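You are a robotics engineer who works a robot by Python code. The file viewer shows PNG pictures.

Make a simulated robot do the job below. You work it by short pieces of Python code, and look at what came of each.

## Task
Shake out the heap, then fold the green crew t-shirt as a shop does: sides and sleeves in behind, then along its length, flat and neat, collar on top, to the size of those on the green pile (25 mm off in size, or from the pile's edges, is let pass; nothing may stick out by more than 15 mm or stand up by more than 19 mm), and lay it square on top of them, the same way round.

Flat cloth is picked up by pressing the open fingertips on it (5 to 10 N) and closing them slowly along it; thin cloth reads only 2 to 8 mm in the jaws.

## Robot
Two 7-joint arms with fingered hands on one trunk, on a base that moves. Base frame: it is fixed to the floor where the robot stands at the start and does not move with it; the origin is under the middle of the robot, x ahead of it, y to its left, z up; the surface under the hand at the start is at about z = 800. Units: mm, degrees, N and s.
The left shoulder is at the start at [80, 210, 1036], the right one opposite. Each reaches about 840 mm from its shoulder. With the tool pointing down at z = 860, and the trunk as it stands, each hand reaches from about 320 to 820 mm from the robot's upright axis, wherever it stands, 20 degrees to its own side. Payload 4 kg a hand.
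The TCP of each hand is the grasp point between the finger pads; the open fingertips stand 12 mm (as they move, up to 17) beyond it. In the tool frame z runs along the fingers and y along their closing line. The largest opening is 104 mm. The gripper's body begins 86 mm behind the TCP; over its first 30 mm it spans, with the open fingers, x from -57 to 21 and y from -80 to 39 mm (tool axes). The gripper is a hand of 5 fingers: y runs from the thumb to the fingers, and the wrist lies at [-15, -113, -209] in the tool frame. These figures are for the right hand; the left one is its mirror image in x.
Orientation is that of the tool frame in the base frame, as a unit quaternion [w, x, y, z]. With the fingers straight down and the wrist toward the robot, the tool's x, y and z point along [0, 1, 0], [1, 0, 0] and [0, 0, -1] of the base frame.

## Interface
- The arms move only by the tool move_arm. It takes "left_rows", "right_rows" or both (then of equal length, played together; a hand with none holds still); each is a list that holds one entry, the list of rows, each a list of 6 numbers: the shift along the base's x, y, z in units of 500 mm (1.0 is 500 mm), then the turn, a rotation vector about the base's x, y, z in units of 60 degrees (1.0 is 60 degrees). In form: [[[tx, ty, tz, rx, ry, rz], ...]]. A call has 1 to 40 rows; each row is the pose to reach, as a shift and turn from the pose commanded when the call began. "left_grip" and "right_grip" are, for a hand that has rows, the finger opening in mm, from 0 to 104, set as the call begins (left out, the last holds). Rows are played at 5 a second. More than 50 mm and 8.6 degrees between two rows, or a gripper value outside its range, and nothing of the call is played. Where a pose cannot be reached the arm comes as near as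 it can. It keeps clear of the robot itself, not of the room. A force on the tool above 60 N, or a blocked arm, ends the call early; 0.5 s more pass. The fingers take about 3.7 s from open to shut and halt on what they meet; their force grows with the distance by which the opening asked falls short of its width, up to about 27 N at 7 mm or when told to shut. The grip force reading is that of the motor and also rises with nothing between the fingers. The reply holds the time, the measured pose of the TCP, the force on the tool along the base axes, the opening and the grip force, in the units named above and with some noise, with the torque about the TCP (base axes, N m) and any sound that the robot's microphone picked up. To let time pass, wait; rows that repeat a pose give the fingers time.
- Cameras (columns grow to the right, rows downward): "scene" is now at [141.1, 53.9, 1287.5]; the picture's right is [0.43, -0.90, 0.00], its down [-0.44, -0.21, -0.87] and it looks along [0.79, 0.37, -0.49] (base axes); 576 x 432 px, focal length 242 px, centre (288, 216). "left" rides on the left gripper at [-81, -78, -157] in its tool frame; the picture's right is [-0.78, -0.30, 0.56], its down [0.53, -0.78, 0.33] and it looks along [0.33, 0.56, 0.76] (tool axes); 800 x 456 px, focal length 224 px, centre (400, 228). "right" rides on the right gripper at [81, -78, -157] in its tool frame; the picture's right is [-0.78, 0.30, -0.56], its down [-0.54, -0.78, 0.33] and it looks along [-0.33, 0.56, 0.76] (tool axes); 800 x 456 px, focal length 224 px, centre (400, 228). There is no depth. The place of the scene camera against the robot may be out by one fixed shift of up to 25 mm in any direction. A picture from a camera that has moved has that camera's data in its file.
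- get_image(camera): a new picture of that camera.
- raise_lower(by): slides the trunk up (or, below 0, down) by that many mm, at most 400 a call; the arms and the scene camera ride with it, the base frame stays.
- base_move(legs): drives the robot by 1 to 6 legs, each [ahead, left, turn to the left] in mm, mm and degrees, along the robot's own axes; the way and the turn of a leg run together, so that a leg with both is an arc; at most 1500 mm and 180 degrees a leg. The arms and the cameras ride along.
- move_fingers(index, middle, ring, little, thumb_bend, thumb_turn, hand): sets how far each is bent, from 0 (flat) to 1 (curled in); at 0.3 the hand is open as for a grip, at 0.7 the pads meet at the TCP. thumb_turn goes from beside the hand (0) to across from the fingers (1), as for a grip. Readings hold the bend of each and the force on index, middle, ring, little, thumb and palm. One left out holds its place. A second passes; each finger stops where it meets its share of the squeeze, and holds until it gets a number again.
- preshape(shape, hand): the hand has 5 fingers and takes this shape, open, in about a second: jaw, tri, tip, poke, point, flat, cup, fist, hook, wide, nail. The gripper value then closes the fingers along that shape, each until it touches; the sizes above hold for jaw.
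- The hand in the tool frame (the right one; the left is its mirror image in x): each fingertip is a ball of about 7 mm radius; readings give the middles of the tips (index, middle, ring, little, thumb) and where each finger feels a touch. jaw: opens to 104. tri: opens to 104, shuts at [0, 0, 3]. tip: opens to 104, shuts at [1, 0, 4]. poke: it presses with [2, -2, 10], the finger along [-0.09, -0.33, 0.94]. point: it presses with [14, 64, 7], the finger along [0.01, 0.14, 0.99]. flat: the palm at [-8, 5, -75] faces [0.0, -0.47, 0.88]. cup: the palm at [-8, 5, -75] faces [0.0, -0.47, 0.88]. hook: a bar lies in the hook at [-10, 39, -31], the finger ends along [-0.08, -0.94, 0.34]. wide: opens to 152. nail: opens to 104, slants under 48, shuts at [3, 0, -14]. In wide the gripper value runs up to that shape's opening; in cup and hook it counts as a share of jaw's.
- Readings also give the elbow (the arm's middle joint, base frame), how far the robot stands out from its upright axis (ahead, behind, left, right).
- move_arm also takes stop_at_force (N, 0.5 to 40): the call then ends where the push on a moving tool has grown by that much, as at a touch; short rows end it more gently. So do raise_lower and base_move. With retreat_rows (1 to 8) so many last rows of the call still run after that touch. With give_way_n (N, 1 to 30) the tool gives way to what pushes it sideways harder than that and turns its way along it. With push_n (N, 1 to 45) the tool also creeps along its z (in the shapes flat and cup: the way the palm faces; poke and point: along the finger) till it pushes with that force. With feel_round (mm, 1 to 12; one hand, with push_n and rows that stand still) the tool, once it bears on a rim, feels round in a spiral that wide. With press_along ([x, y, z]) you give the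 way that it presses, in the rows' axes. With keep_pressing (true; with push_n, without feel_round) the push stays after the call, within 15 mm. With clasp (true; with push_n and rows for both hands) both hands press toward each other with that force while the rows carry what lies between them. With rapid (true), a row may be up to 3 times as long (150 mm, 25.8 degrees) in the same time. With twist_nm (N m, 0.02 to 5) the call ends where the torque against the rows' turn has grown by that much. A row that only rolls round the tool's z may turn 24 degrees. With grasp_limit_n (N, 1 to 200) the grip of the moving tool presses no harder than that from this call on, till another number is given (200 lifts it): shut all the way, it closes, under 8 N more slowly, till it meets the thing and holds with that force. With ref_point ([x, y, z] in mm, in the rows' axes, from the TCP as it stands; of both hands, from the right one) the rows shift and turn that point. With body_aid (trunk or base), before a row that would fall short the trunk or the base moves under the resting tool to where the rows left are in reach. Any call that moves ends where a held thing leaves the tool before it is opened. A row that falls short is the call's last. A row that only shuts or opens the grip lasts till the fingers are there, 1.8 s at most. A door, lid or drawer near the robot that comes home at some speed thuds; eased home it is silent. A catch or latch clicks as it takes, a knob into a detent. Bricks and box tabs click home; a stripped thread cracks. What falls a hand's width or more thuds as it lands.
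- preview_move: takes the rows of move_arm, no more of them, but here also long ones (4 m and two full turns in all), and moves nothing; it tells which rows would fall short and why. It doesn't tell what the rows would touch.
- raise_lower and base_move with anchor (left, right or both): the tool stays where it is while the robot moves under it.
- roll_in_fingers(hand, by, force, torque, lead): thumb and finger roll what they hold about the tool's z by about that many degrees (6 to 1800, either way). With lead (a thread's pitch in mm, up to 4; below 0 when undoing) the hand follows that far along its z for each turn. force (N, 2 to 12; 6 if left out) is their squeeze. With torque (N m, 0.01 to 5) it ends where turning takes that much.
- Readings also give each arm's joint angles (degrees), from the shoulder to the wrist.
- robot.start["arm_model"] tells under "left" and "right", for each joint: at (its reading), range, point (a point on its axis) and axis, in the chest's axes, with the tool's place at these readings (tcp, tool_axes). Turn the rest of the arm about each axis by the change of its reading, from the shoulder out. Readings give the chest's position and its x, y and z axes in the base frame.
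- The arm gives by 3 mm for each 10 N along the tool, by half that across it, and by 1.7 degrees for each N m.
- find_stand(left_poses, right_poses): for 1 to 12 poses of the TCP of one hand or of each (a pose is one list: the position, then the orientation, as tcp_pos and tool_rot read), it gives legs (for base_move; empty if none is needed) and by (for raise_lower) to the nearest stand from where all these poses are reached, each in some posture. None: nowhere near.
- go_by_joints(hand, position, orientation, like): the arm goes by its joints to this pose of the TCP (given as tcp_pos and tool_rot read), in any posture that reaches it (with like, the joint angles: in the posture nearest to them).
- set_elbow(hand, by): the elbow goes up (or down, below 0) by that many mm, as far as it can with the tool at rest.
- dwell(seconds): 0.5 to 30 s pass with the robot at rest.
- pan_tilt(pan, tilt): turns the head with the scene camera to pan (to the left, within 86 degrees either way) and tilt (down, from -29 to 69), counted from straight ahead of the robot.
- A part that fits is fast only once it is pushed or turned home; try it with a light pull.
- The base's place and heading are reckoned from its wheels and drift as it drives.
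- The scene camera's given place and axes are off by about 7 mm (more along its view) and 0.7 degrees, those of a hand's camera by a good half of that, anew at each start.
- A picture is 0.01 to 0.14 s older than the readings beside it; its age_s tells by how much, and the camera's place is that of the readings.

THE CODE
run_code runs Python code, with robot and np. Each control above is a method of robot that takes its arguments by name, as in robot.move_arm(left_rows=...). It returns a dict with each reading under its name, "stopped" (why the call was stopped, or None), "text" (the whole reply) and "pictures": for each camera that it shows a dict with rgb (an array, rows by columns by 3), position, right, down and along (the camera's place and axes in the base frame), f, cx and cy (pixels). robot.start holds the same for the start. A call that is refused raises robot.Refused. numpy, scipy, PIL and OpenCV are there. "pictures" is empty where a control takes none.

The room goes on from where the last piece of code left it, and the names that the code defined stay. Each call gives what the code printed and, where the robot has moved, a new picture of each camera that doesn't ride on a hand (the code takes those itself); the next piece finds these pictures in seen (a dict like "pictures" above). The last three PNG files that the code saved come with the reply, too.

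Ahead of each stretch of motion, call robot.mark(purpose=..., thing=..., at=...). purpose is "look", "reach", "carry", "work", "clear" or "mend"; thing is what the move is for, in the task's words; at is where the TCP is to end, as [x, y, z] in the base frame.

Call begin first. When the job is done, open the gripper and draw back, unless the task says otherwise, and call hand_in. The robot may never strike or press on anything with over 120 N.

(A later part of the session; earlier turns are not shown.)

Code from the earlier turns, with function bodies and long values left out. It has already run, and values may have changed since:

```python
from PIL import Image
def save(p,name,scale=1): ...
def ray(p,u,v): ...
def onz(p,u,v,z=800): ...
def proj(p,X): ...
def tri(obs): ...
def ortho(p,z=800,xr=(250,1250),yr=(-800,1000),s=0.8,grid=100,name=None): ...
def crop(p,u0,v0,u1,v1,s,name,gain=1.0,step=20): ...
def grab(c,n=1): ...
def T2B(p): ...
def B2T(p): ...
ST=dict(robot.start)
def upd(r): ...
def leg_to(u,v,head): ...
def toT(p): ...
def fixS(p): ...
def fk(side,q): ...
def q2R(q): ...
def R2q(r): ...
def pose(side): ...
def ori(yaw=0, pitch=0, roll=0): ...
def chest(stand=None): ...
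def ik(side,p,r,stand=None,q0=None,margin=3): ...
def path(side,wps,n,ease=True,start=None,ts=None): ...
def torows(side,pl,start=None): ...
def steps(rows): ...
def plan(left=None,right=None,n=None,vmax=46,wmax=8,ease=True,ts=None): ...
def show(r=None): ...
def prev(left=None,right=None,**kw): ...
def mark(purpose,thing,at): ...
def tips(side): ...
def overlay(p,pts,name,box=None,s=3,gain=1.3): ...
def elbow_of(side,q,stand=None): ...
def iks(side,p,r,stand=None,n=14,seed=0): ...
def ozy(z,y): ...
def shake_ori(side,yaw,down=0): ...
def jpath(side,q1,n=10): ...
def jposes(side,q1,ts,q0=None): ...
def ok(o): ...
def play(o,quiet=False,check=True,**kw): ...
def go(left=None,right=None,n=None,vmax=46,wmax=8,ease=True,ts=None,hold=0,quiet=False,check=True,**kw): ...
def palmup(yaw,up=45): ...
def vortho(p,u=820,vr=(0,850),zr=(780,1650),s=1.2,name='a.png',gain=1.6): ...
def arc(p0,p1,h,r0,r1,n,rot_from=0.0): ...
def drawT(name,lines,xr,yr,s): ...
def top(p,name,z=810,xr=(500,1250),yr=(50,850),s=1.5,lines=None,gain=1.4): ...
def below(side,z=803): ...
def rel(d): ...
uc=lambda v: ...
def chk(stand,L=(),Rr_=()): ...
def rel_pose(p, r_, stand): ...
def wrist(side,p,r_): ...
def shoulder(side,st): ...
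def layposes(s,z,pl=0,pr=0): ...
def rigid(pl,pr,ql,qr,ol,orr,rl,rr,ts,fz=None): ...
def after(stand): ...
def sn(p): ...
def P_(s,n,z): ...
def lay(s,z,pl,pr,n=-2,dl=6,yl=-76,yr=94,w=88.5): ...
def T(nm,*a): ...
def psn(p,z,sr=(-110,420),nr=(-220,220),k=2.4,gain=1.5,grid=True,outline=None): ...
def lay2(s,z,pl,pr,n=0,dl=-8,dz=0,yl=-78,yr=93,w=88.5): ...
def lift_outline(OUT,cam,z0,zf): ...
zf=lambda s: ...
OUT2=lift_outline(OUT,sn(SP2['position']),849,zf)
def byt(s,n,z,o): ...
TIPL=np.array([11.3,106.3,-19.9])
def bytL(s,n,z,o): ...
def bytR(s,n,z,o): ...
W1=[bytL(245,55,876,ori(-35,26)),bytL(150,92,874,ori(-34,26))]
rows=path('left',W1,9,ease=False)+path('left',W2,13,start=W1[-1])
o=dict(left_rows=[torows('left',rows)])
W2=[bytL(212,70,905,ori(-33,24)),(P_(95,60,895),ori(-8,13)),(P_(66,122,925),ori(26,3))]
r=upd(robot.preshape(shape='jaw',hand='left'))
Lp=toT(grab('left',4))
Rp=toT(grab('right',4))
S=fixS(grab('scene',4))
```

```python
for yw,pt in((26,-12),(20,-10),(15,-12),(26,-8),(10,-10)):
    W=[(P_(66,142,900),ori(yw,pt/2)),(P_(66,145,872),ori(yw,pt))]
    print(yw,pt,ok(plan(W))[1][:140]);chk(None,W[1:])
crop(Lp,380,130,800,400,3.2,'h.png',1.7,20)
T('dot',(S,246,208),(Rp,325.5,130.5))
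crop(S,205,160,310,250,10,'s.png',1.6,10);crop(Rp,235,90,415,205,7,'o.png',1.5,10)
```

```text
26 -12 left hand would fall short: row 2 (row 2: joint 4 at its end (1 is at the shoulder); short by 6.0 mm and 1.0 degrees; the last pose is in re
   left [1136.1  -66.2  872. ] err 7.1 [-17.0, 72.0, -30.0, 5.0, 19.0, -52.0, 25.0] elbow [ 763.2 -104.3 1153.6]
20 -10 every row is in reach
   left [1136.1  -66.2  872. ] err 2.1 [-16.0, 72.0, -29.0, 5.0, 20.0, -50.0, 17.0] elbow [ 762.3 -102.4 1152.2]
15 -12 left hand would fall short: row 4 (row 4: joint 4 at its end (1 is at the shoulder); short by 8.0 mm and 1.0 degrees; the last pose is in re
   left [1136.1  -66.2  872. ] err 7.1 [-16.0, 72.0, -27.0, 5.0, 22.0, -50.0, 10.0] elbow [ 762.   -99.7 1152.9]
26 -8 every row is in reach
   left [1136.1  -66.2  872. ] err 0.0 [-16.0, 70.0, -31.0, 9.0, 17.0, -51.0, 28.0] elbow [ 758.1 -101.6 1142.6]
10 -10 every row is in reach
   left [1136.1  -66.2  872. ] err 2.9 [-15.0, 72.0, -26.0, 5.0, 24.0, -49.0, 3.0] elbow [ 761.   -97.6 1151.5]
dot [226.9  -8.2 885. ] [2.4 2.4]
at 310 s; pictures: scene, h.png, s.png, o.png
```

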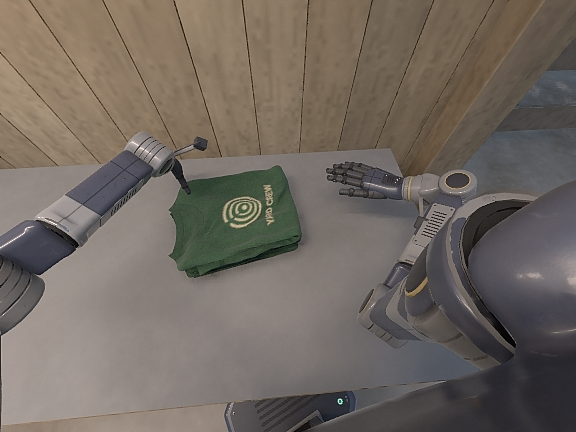

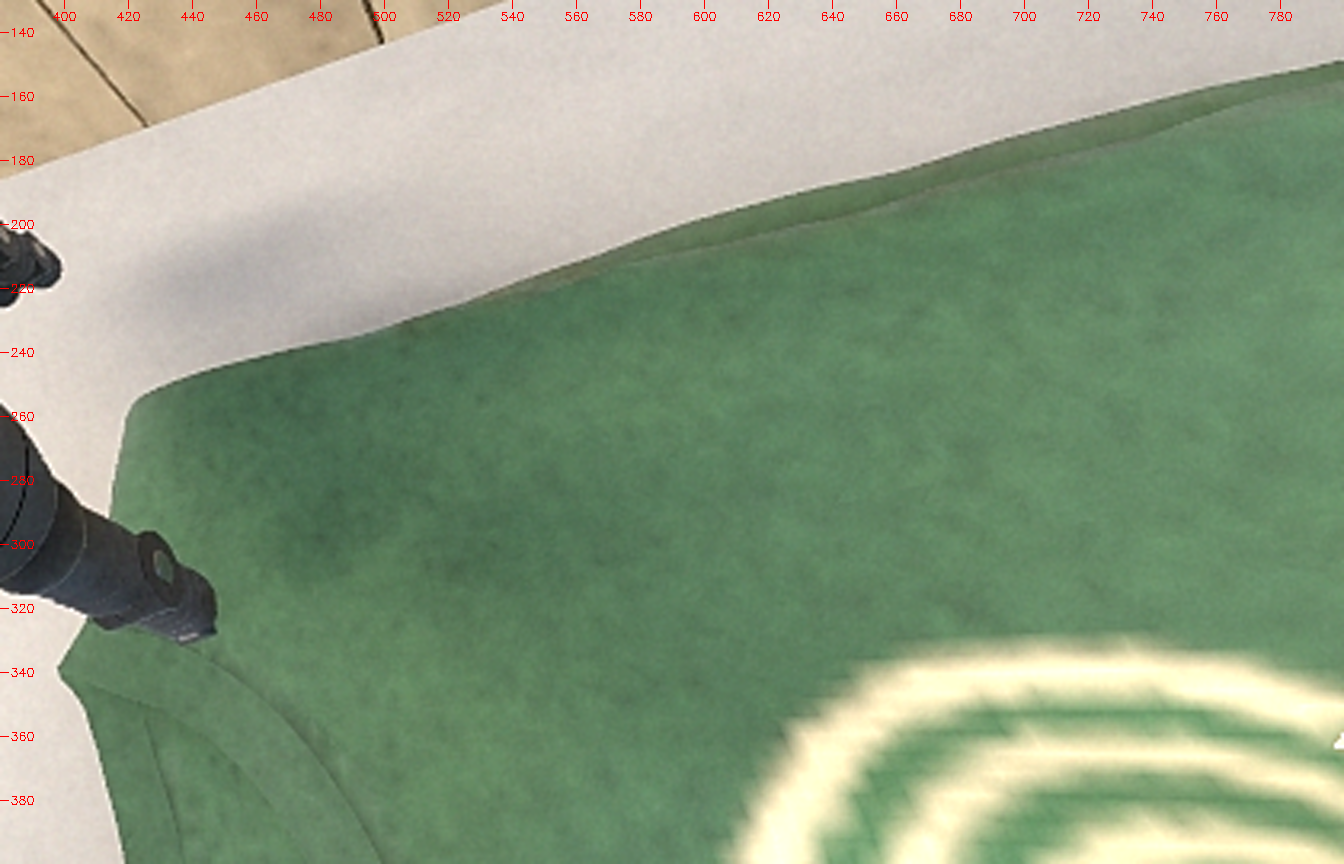

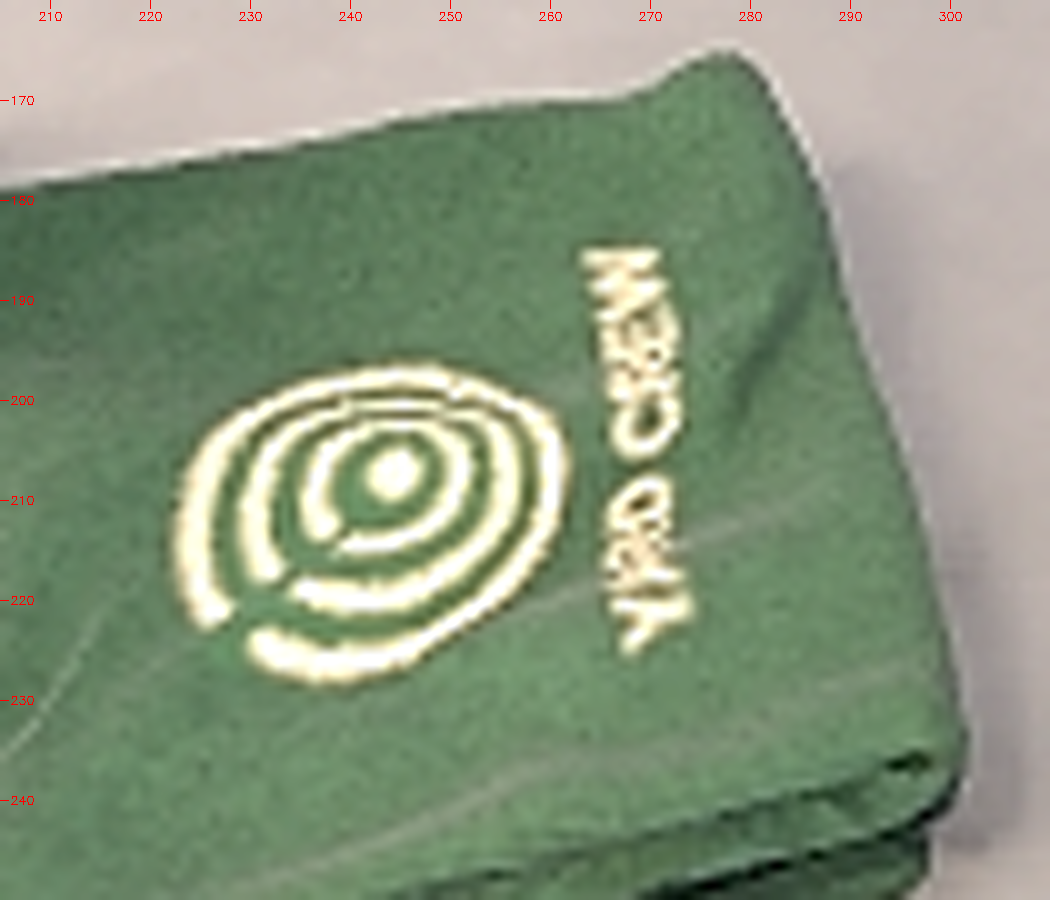

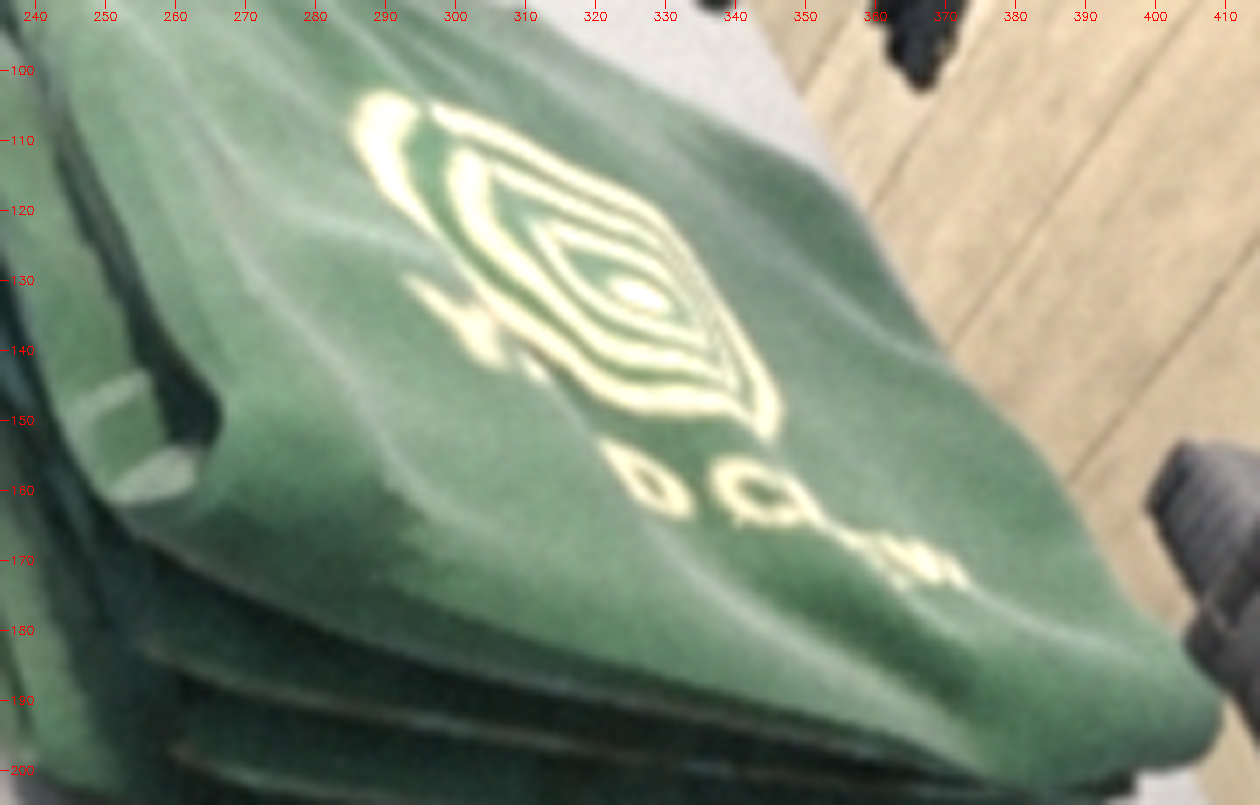

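```python
import inspect
S=fixS(grab('scene',1)); Lp=toT(grab('left',1)); Rp=toT(grab('right',1))
from PIL import Image
Image.fromarray(Lp['rgb']).resize((1600,912),Image.LANCZOS).save('L.png')
Image.fromarray(Rp['rgb']).resize((1600,912),Image.LANCZOS).save('R.png')
Image.fromarray(S['rgb']).resize((1440,1080),Image.LANCZOS).save('S.png')
print(pose('left'), pose('right'))
```

```text
(array([1114. ,  -72.5,  924.6]), Rotation.from_matrix(array([[-0.4,  0.9,  0. ],
                            [ 0.9,  0.4,  0. ],
                            [ 0. ,  0.1, -1. ]]))) (array([1016.8, -567.9,  919.9]), Rotation.from_matrix(array([[-0.9,  0.5,  0.2],
                            [ 0.5,  0.8,  0.4],
                            [-0. ,  0.4, -0.9]])))
at 310 s; pictures: L.png, R.png, S.png
```

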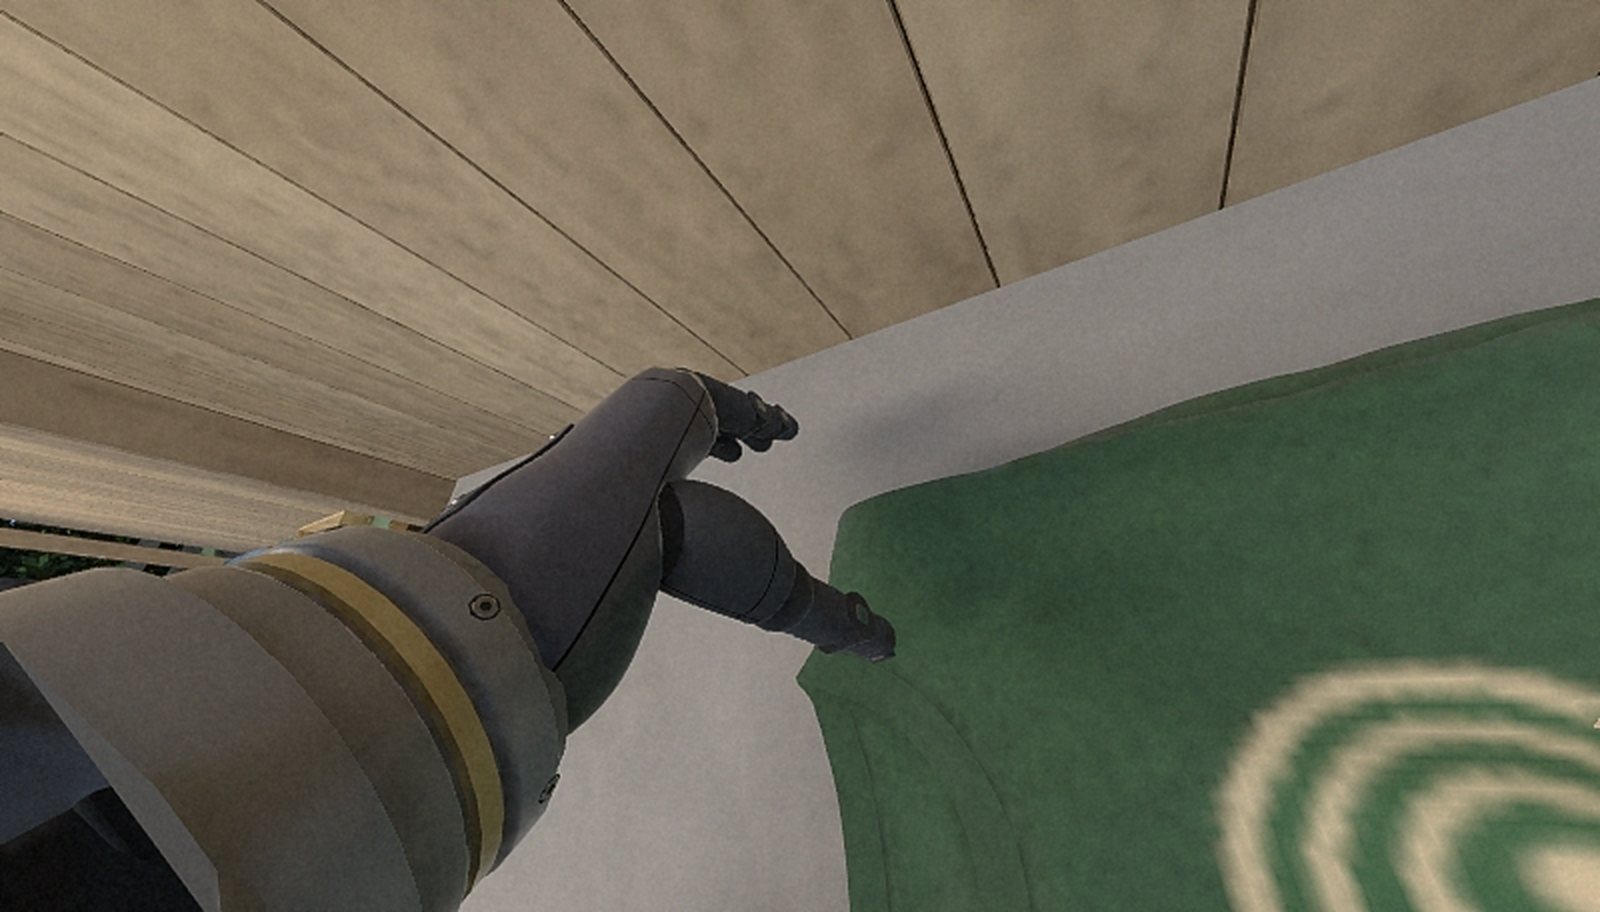

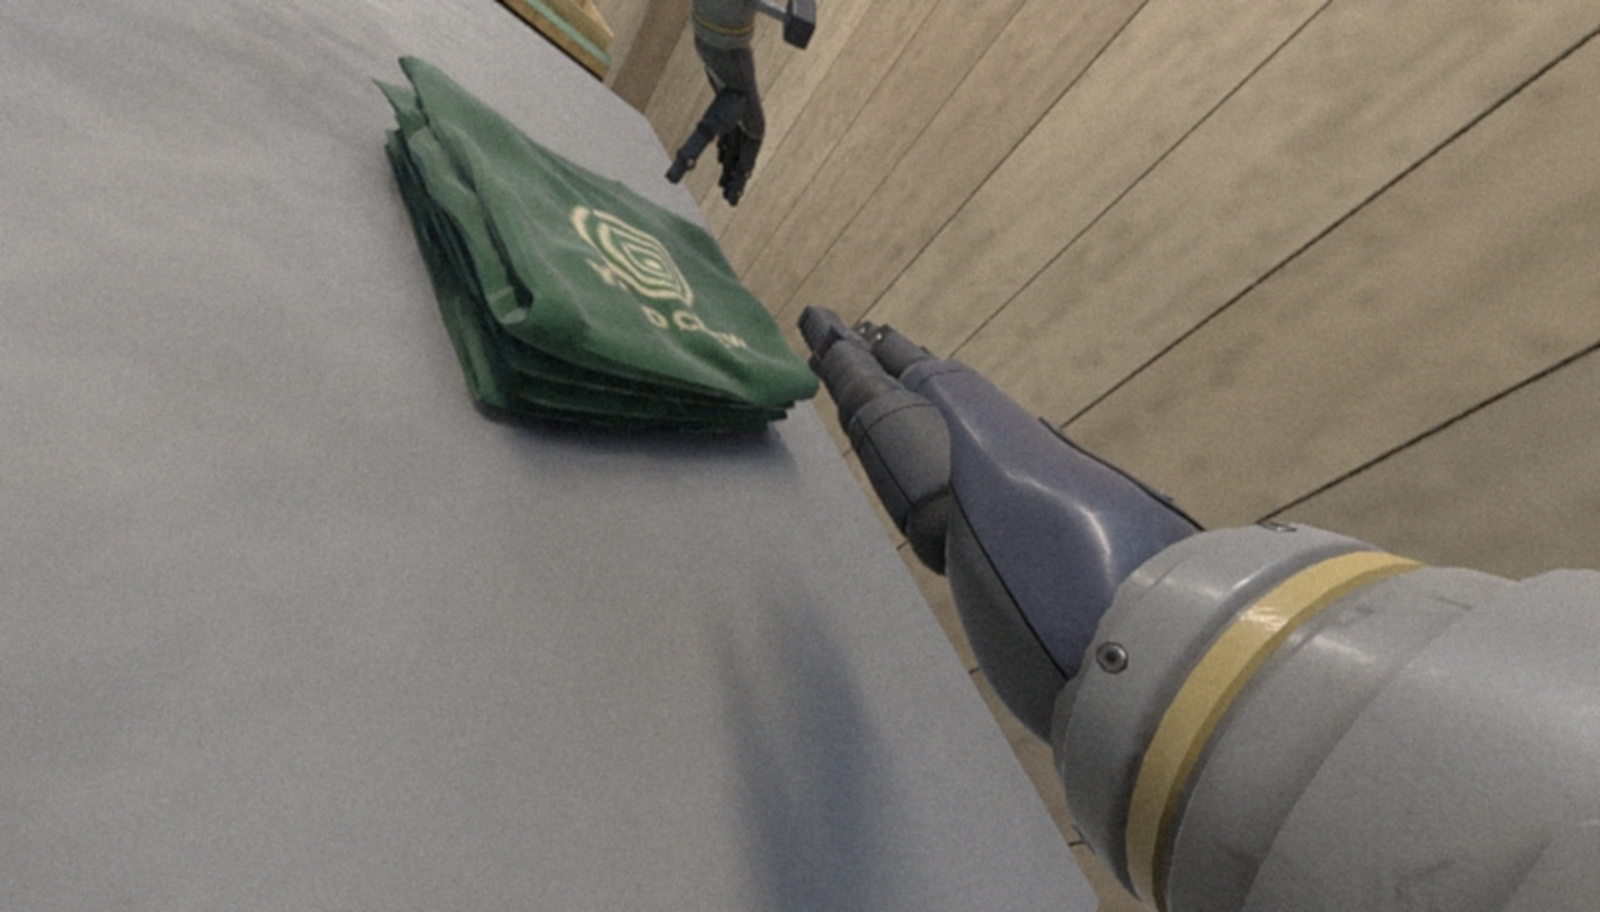

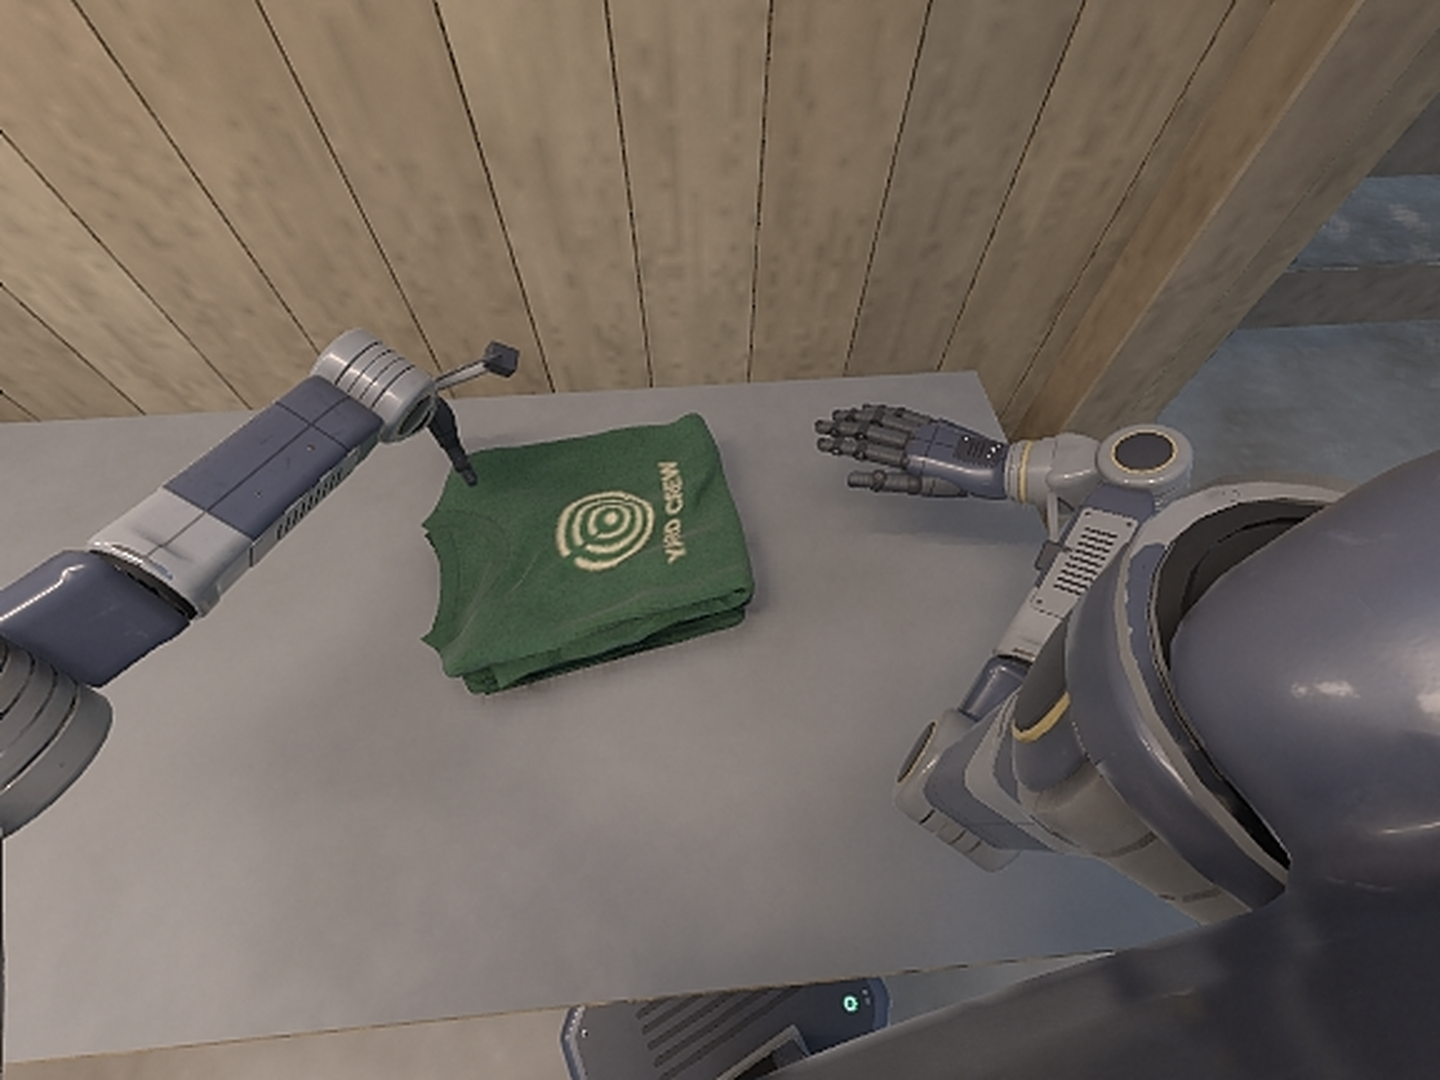

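```python
Image.fromarray(psn(Lp,874,outline=OUT2)).save('a.png')
Image.fromarray(psn(S,874,outline=OUT2)).save('b.png')
crop(Rp,170,10,430,240,5,'c.png',1.5)
print(sn(pose('left')[0])); print(np.array([sn(t) for t in tips('left')]))
print(ST['left_joints'] if 'left_joints' in ST else [k for k in ST])
```

```text
[ 66.3 122.  924.6]
[[ 61.2 180.4 923.9]
 [ 43.5 180.5 923.6]
 [ 26.1 178.2 929.8]
 [ 11.3 170.5 949. ]
 [ 85.   70.7 917.3]]
['stopped', 'text', 't', 'left_tcp_pos', 'left_tool_rot', 'left_wrist_force', 'left_ft_torque', 'left_opening', 'left_grip_force', 'left_shape', 'left_bend', 'left_finger forces', 'left_fingertips', 'left_joint angles', 'left_elbow', 'right_tcp_pos', 'right_tool_rot', 'right_wrist_force', 'right_ft_torque', 'right_opening', 'right_grip_force', 'right_shape', 'right_bend', 'right_finger forces', 'right_fingertips', 'right_joint angles', 'right_elbow', 'trunk travel left (down, up)', 'robot x, y, heading', 'stands out', 'chest position', 'chest axes', 'head pan, tilt', 'pictures', 'arm_model', "right joints allow a turn about the tool's z of", 'left_mean force', 'right_mean force', "left joints allow a turn about the tool's z of", 'left hand out of reach, approached as far as the arm can', 'left_touch', 'taken']
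at 310 s; pictures: a.png, b.png, c.png
```

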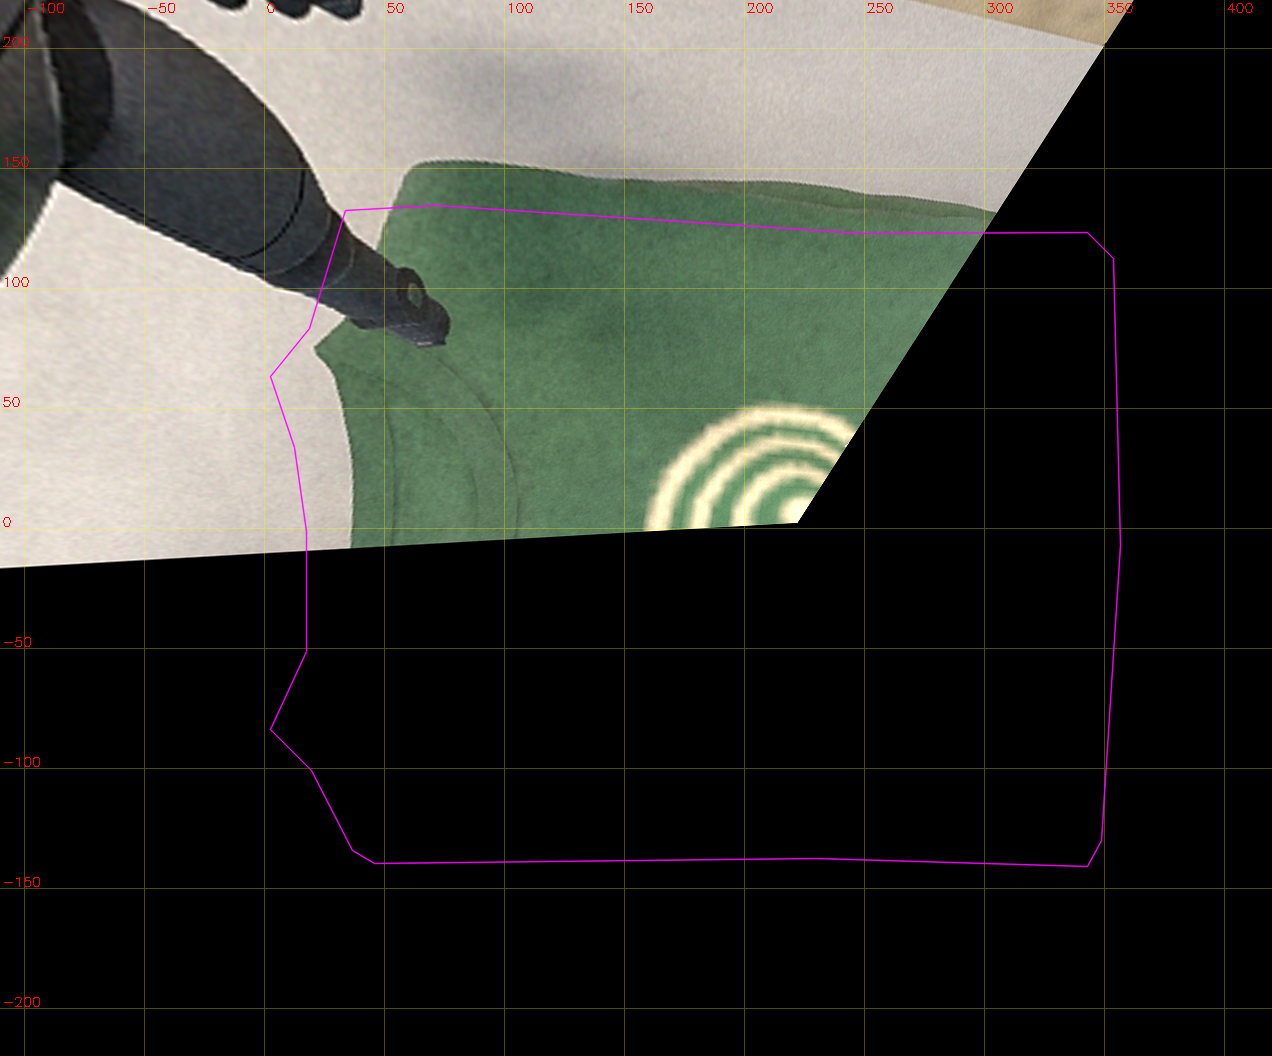

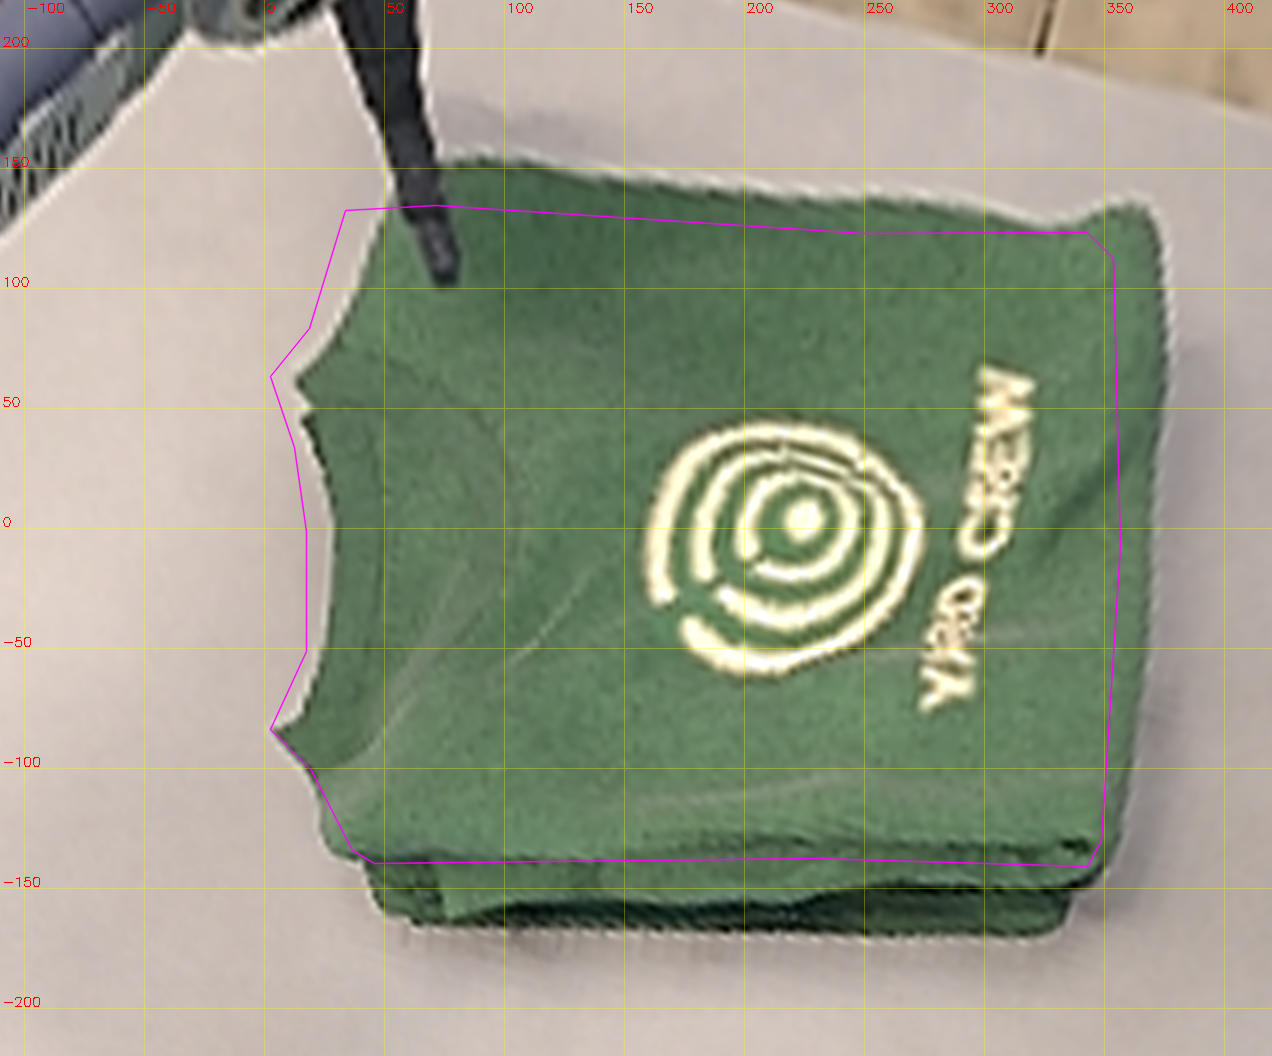

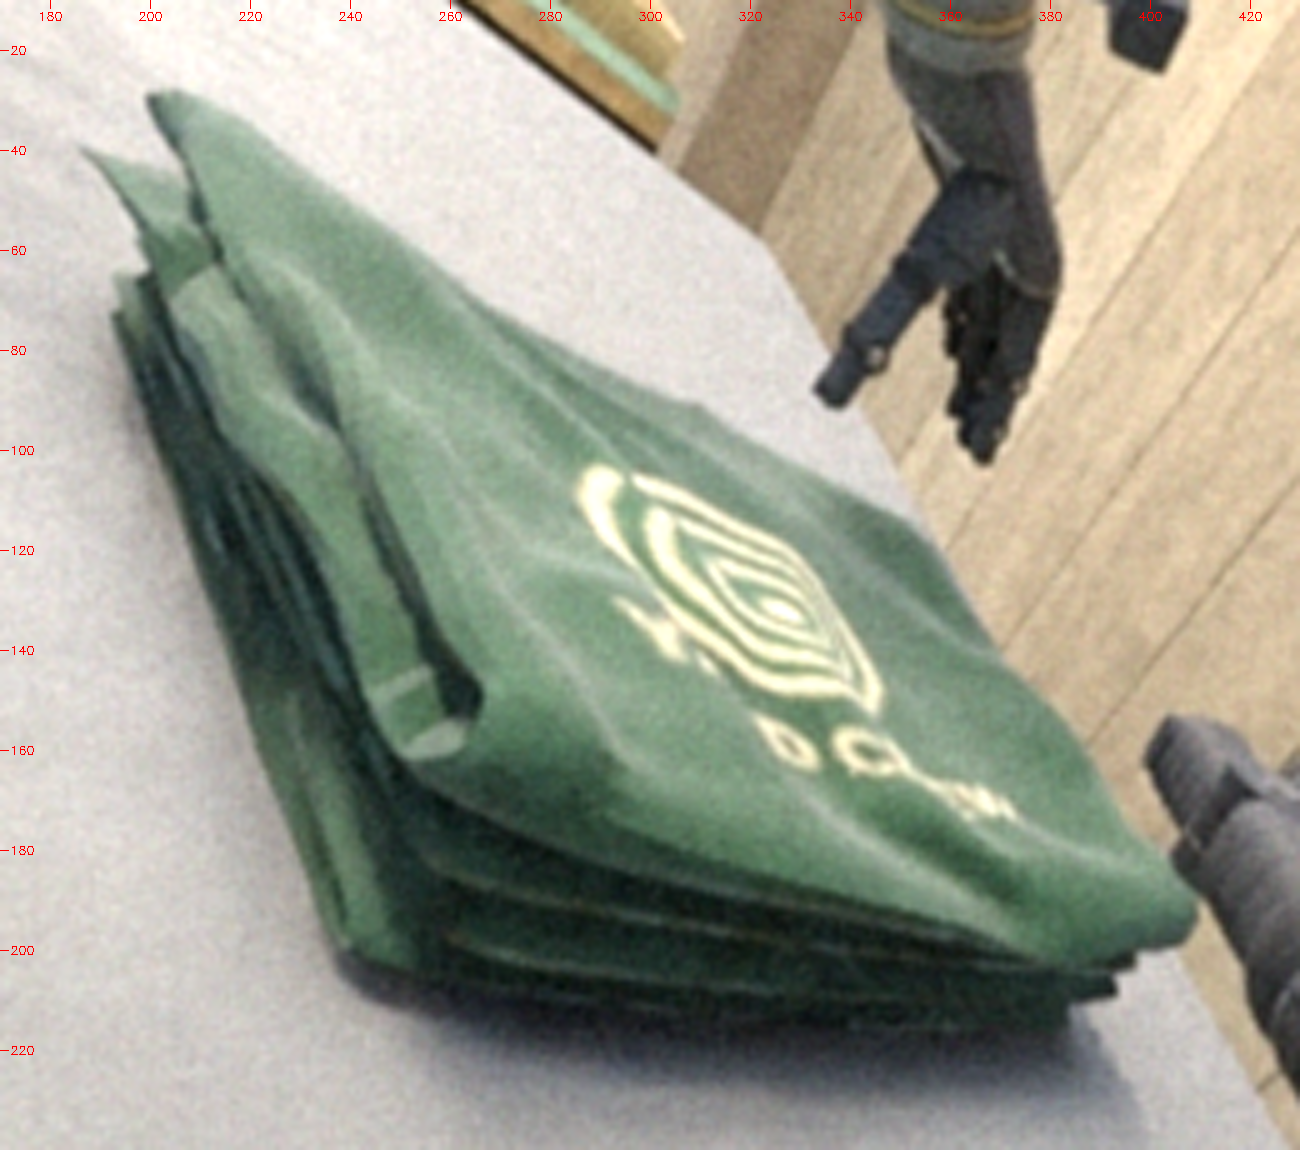

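```python
o1=ori(26,-8)
for z in (893,874):
    print(ok(plan(left=[(P_(68,144,z),o1)],n=6)))
print(ok(plan(left=[(P_(68,144,893),o1),(P_(44,136,888),o1)],n=8)))
mark('reach','far shoulder corner of the green t-shirt',P_(68,144,874))
r=go(left=[(P_(68,144,894),o1)],n=13,left_grip=28)
print(np.array([sn(t) for t in tips('left')]))
Lp=toT(grab('left',1)); Rp=toT(grab('right',1))
crop(Lp,300,120,560,340,5,'a.png',1.6)
crop(Rp,280,40,430,200,6,'b.png',1.5)
```

```text
(True, 'every row is in reach')
(True, 'every row is in reach')
(True, 'every row is in reach')
t 314.1 stopped None
left [1135.5  -68.3  894.1] z [-0.13, -0.06, -0.99] y [0.89, 0.43, -0.14] F [-0.8  0.5  0.5] open 29.8 grip 0.1 ff [0.0, 0.0, 0.0, 0.0, 0.0, 0.0] q [-10.0, 74.0, -76.0, 18.0, 55.0, -54.0, 35.0]
right [1016.9 -567.9  919.8] z [0.22, 0.38, -0.9] y [0.45, 0.78, 0.43] F [-1.3  1.3  0.5] open 0.0 grip 0.1 ff [0.1, 0.0, 0.1, 0.0, 0.0, 0.1] q [63.0, 14.0, 1.0, 90.0, 65.0, -104.0, -81.0]
chest [ 506.8 -377.  1262.1]
["left joints allow a turn about the tool's z of: [30.0, -10.0]"]
[[ 69.9 165.1 887.3]
 [ 53.6 161.9 887.3]
 [ 36.9 159.6 890. ]
 [ 21.5 160.4 902.9]
 [ 72.8 122.4 894.2]]
at 314 s; pictures: scene, a.png, b.png
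```

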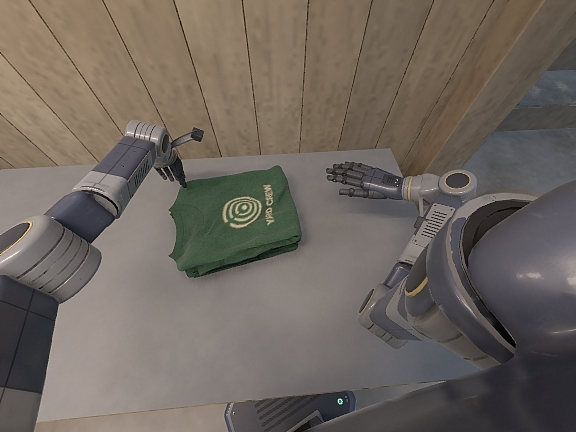

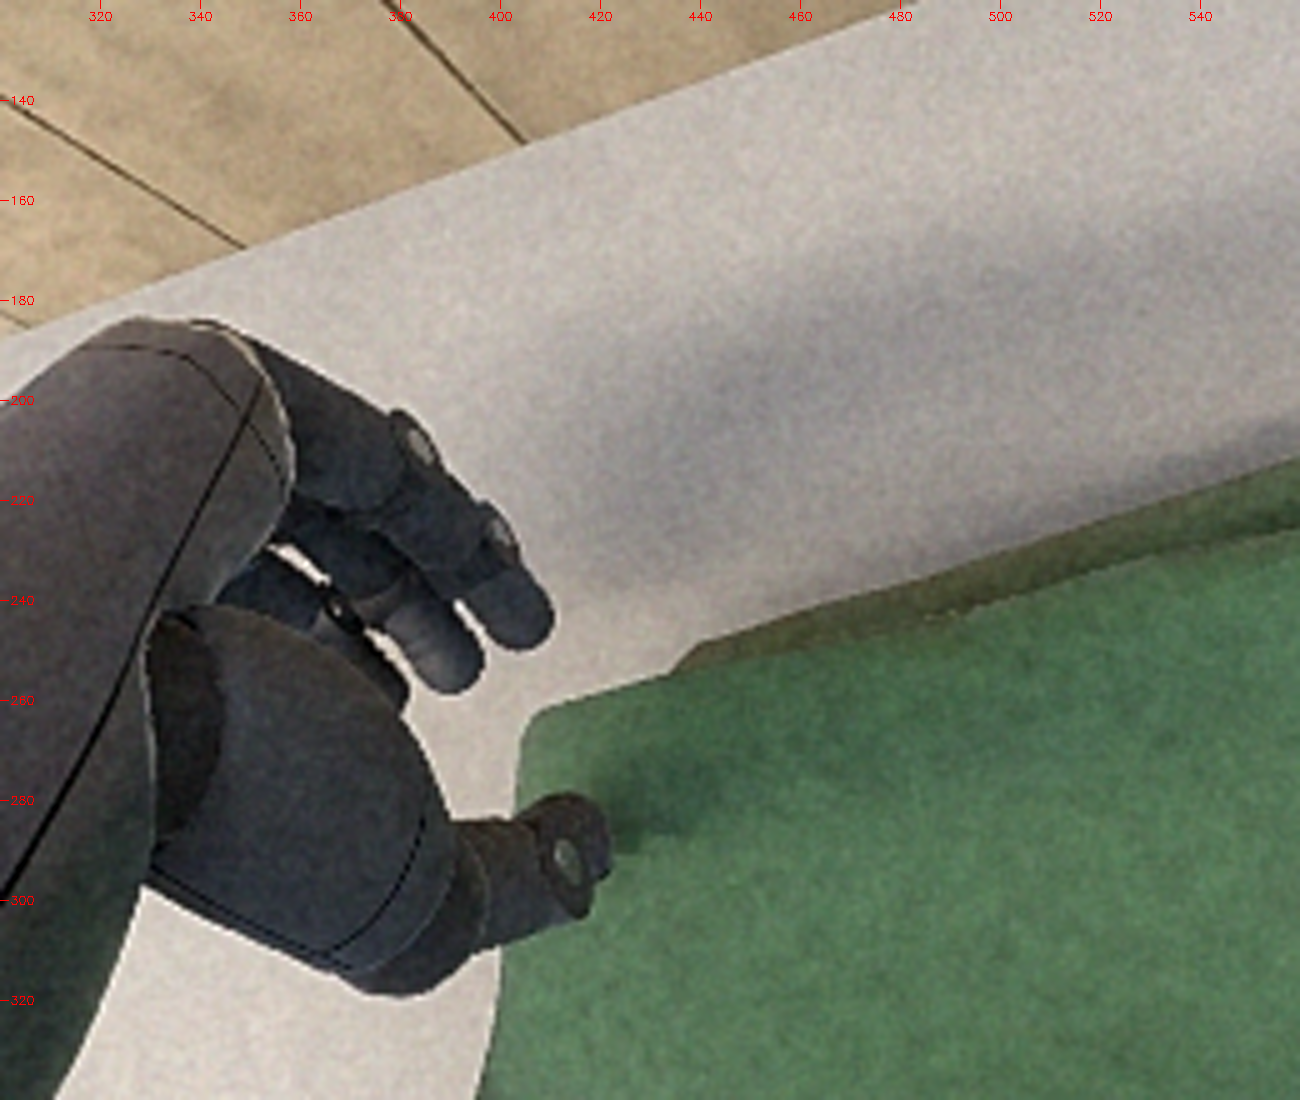

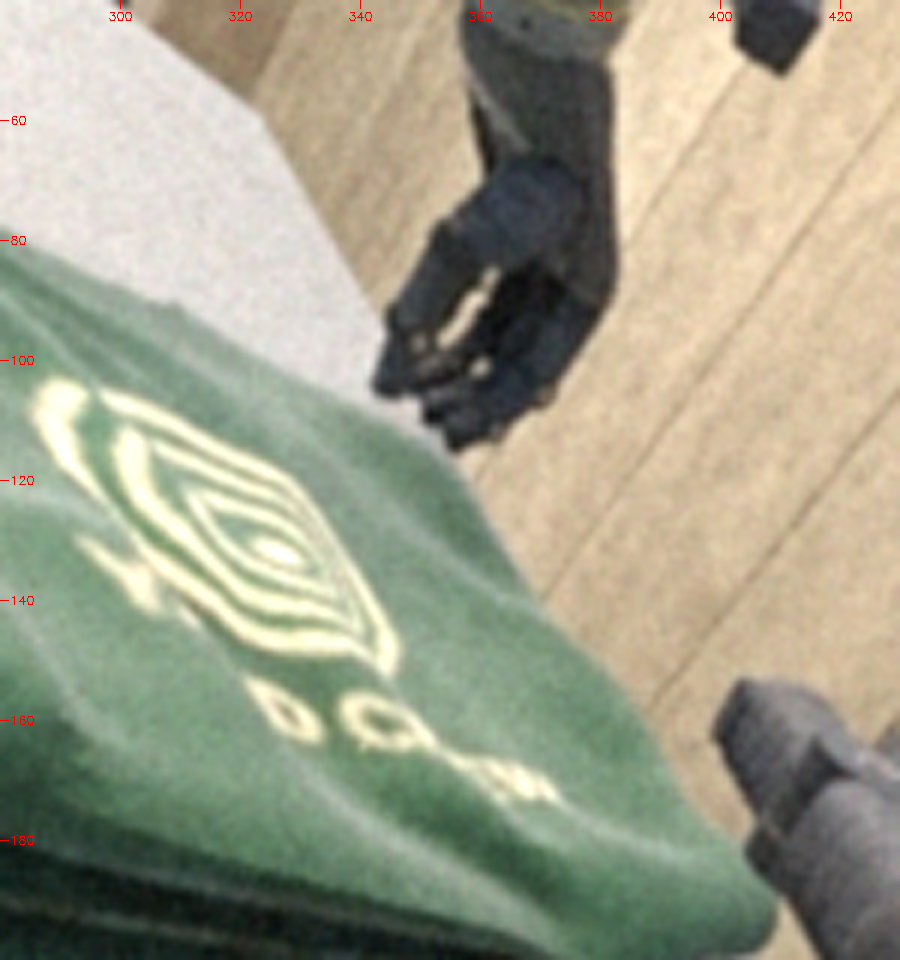

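```python
print(sn(Lp['position']))
Image.fromarray(psn(Lp,874,outline=OUT2,nr=(0,220),k=2.4)).save('a.png')
Image.fromarray(psn(Lp,860,outline=OUT2,nr=(0,220),k=2.4)).save('b.png')
Image.fromarray(Lp['rgb']).resize((1600,912),Image.LANCZOS).save('L.png')
for z in (855,860,865,870,875,880):
    print(z, sn(onz(Lp,406,263,z)), sn(onz(Lp,438,249,z)), sn(onz(Lp,500,230,z)), sn(onz(Lp,500,240,z)))
```

```text
[ 157.9  105.3 1059.5]
855 [ 53.7 157.4 855. ] [ 91.2 159.7 855. ] [149.4 156.6 855. ] [146.3 148.4 855. ]
860 [ 56.2 156.2 860. ] [ 92.8 158.4 860. ] [149.6 155.4 860. ] [146.6 147.4 860. ]
865 [ 58.8 154.9 865. ] [ 94.5 157.  865. ] [149.8 154.1 865. ] [146.9 146.3 865. ]
870 [ 61.3 153.6 870. ] [ 96.1 155.7 870. ] [150.  152.8 870. ] [147.2 145.3 870. ]
875 [ 63.9 152.3 875. ] [ 97.7 154.4 875. ] [150.2 151.6 875. ] [147.5 144.2 875. ]
880 [ 66.4 151.1 880. ] [ 99.4 153.  880. ] [150.5 150.3 880. ] [147.8 143.2 880. ]
at 314 s; pictures: a.png, b.png, L.png
```

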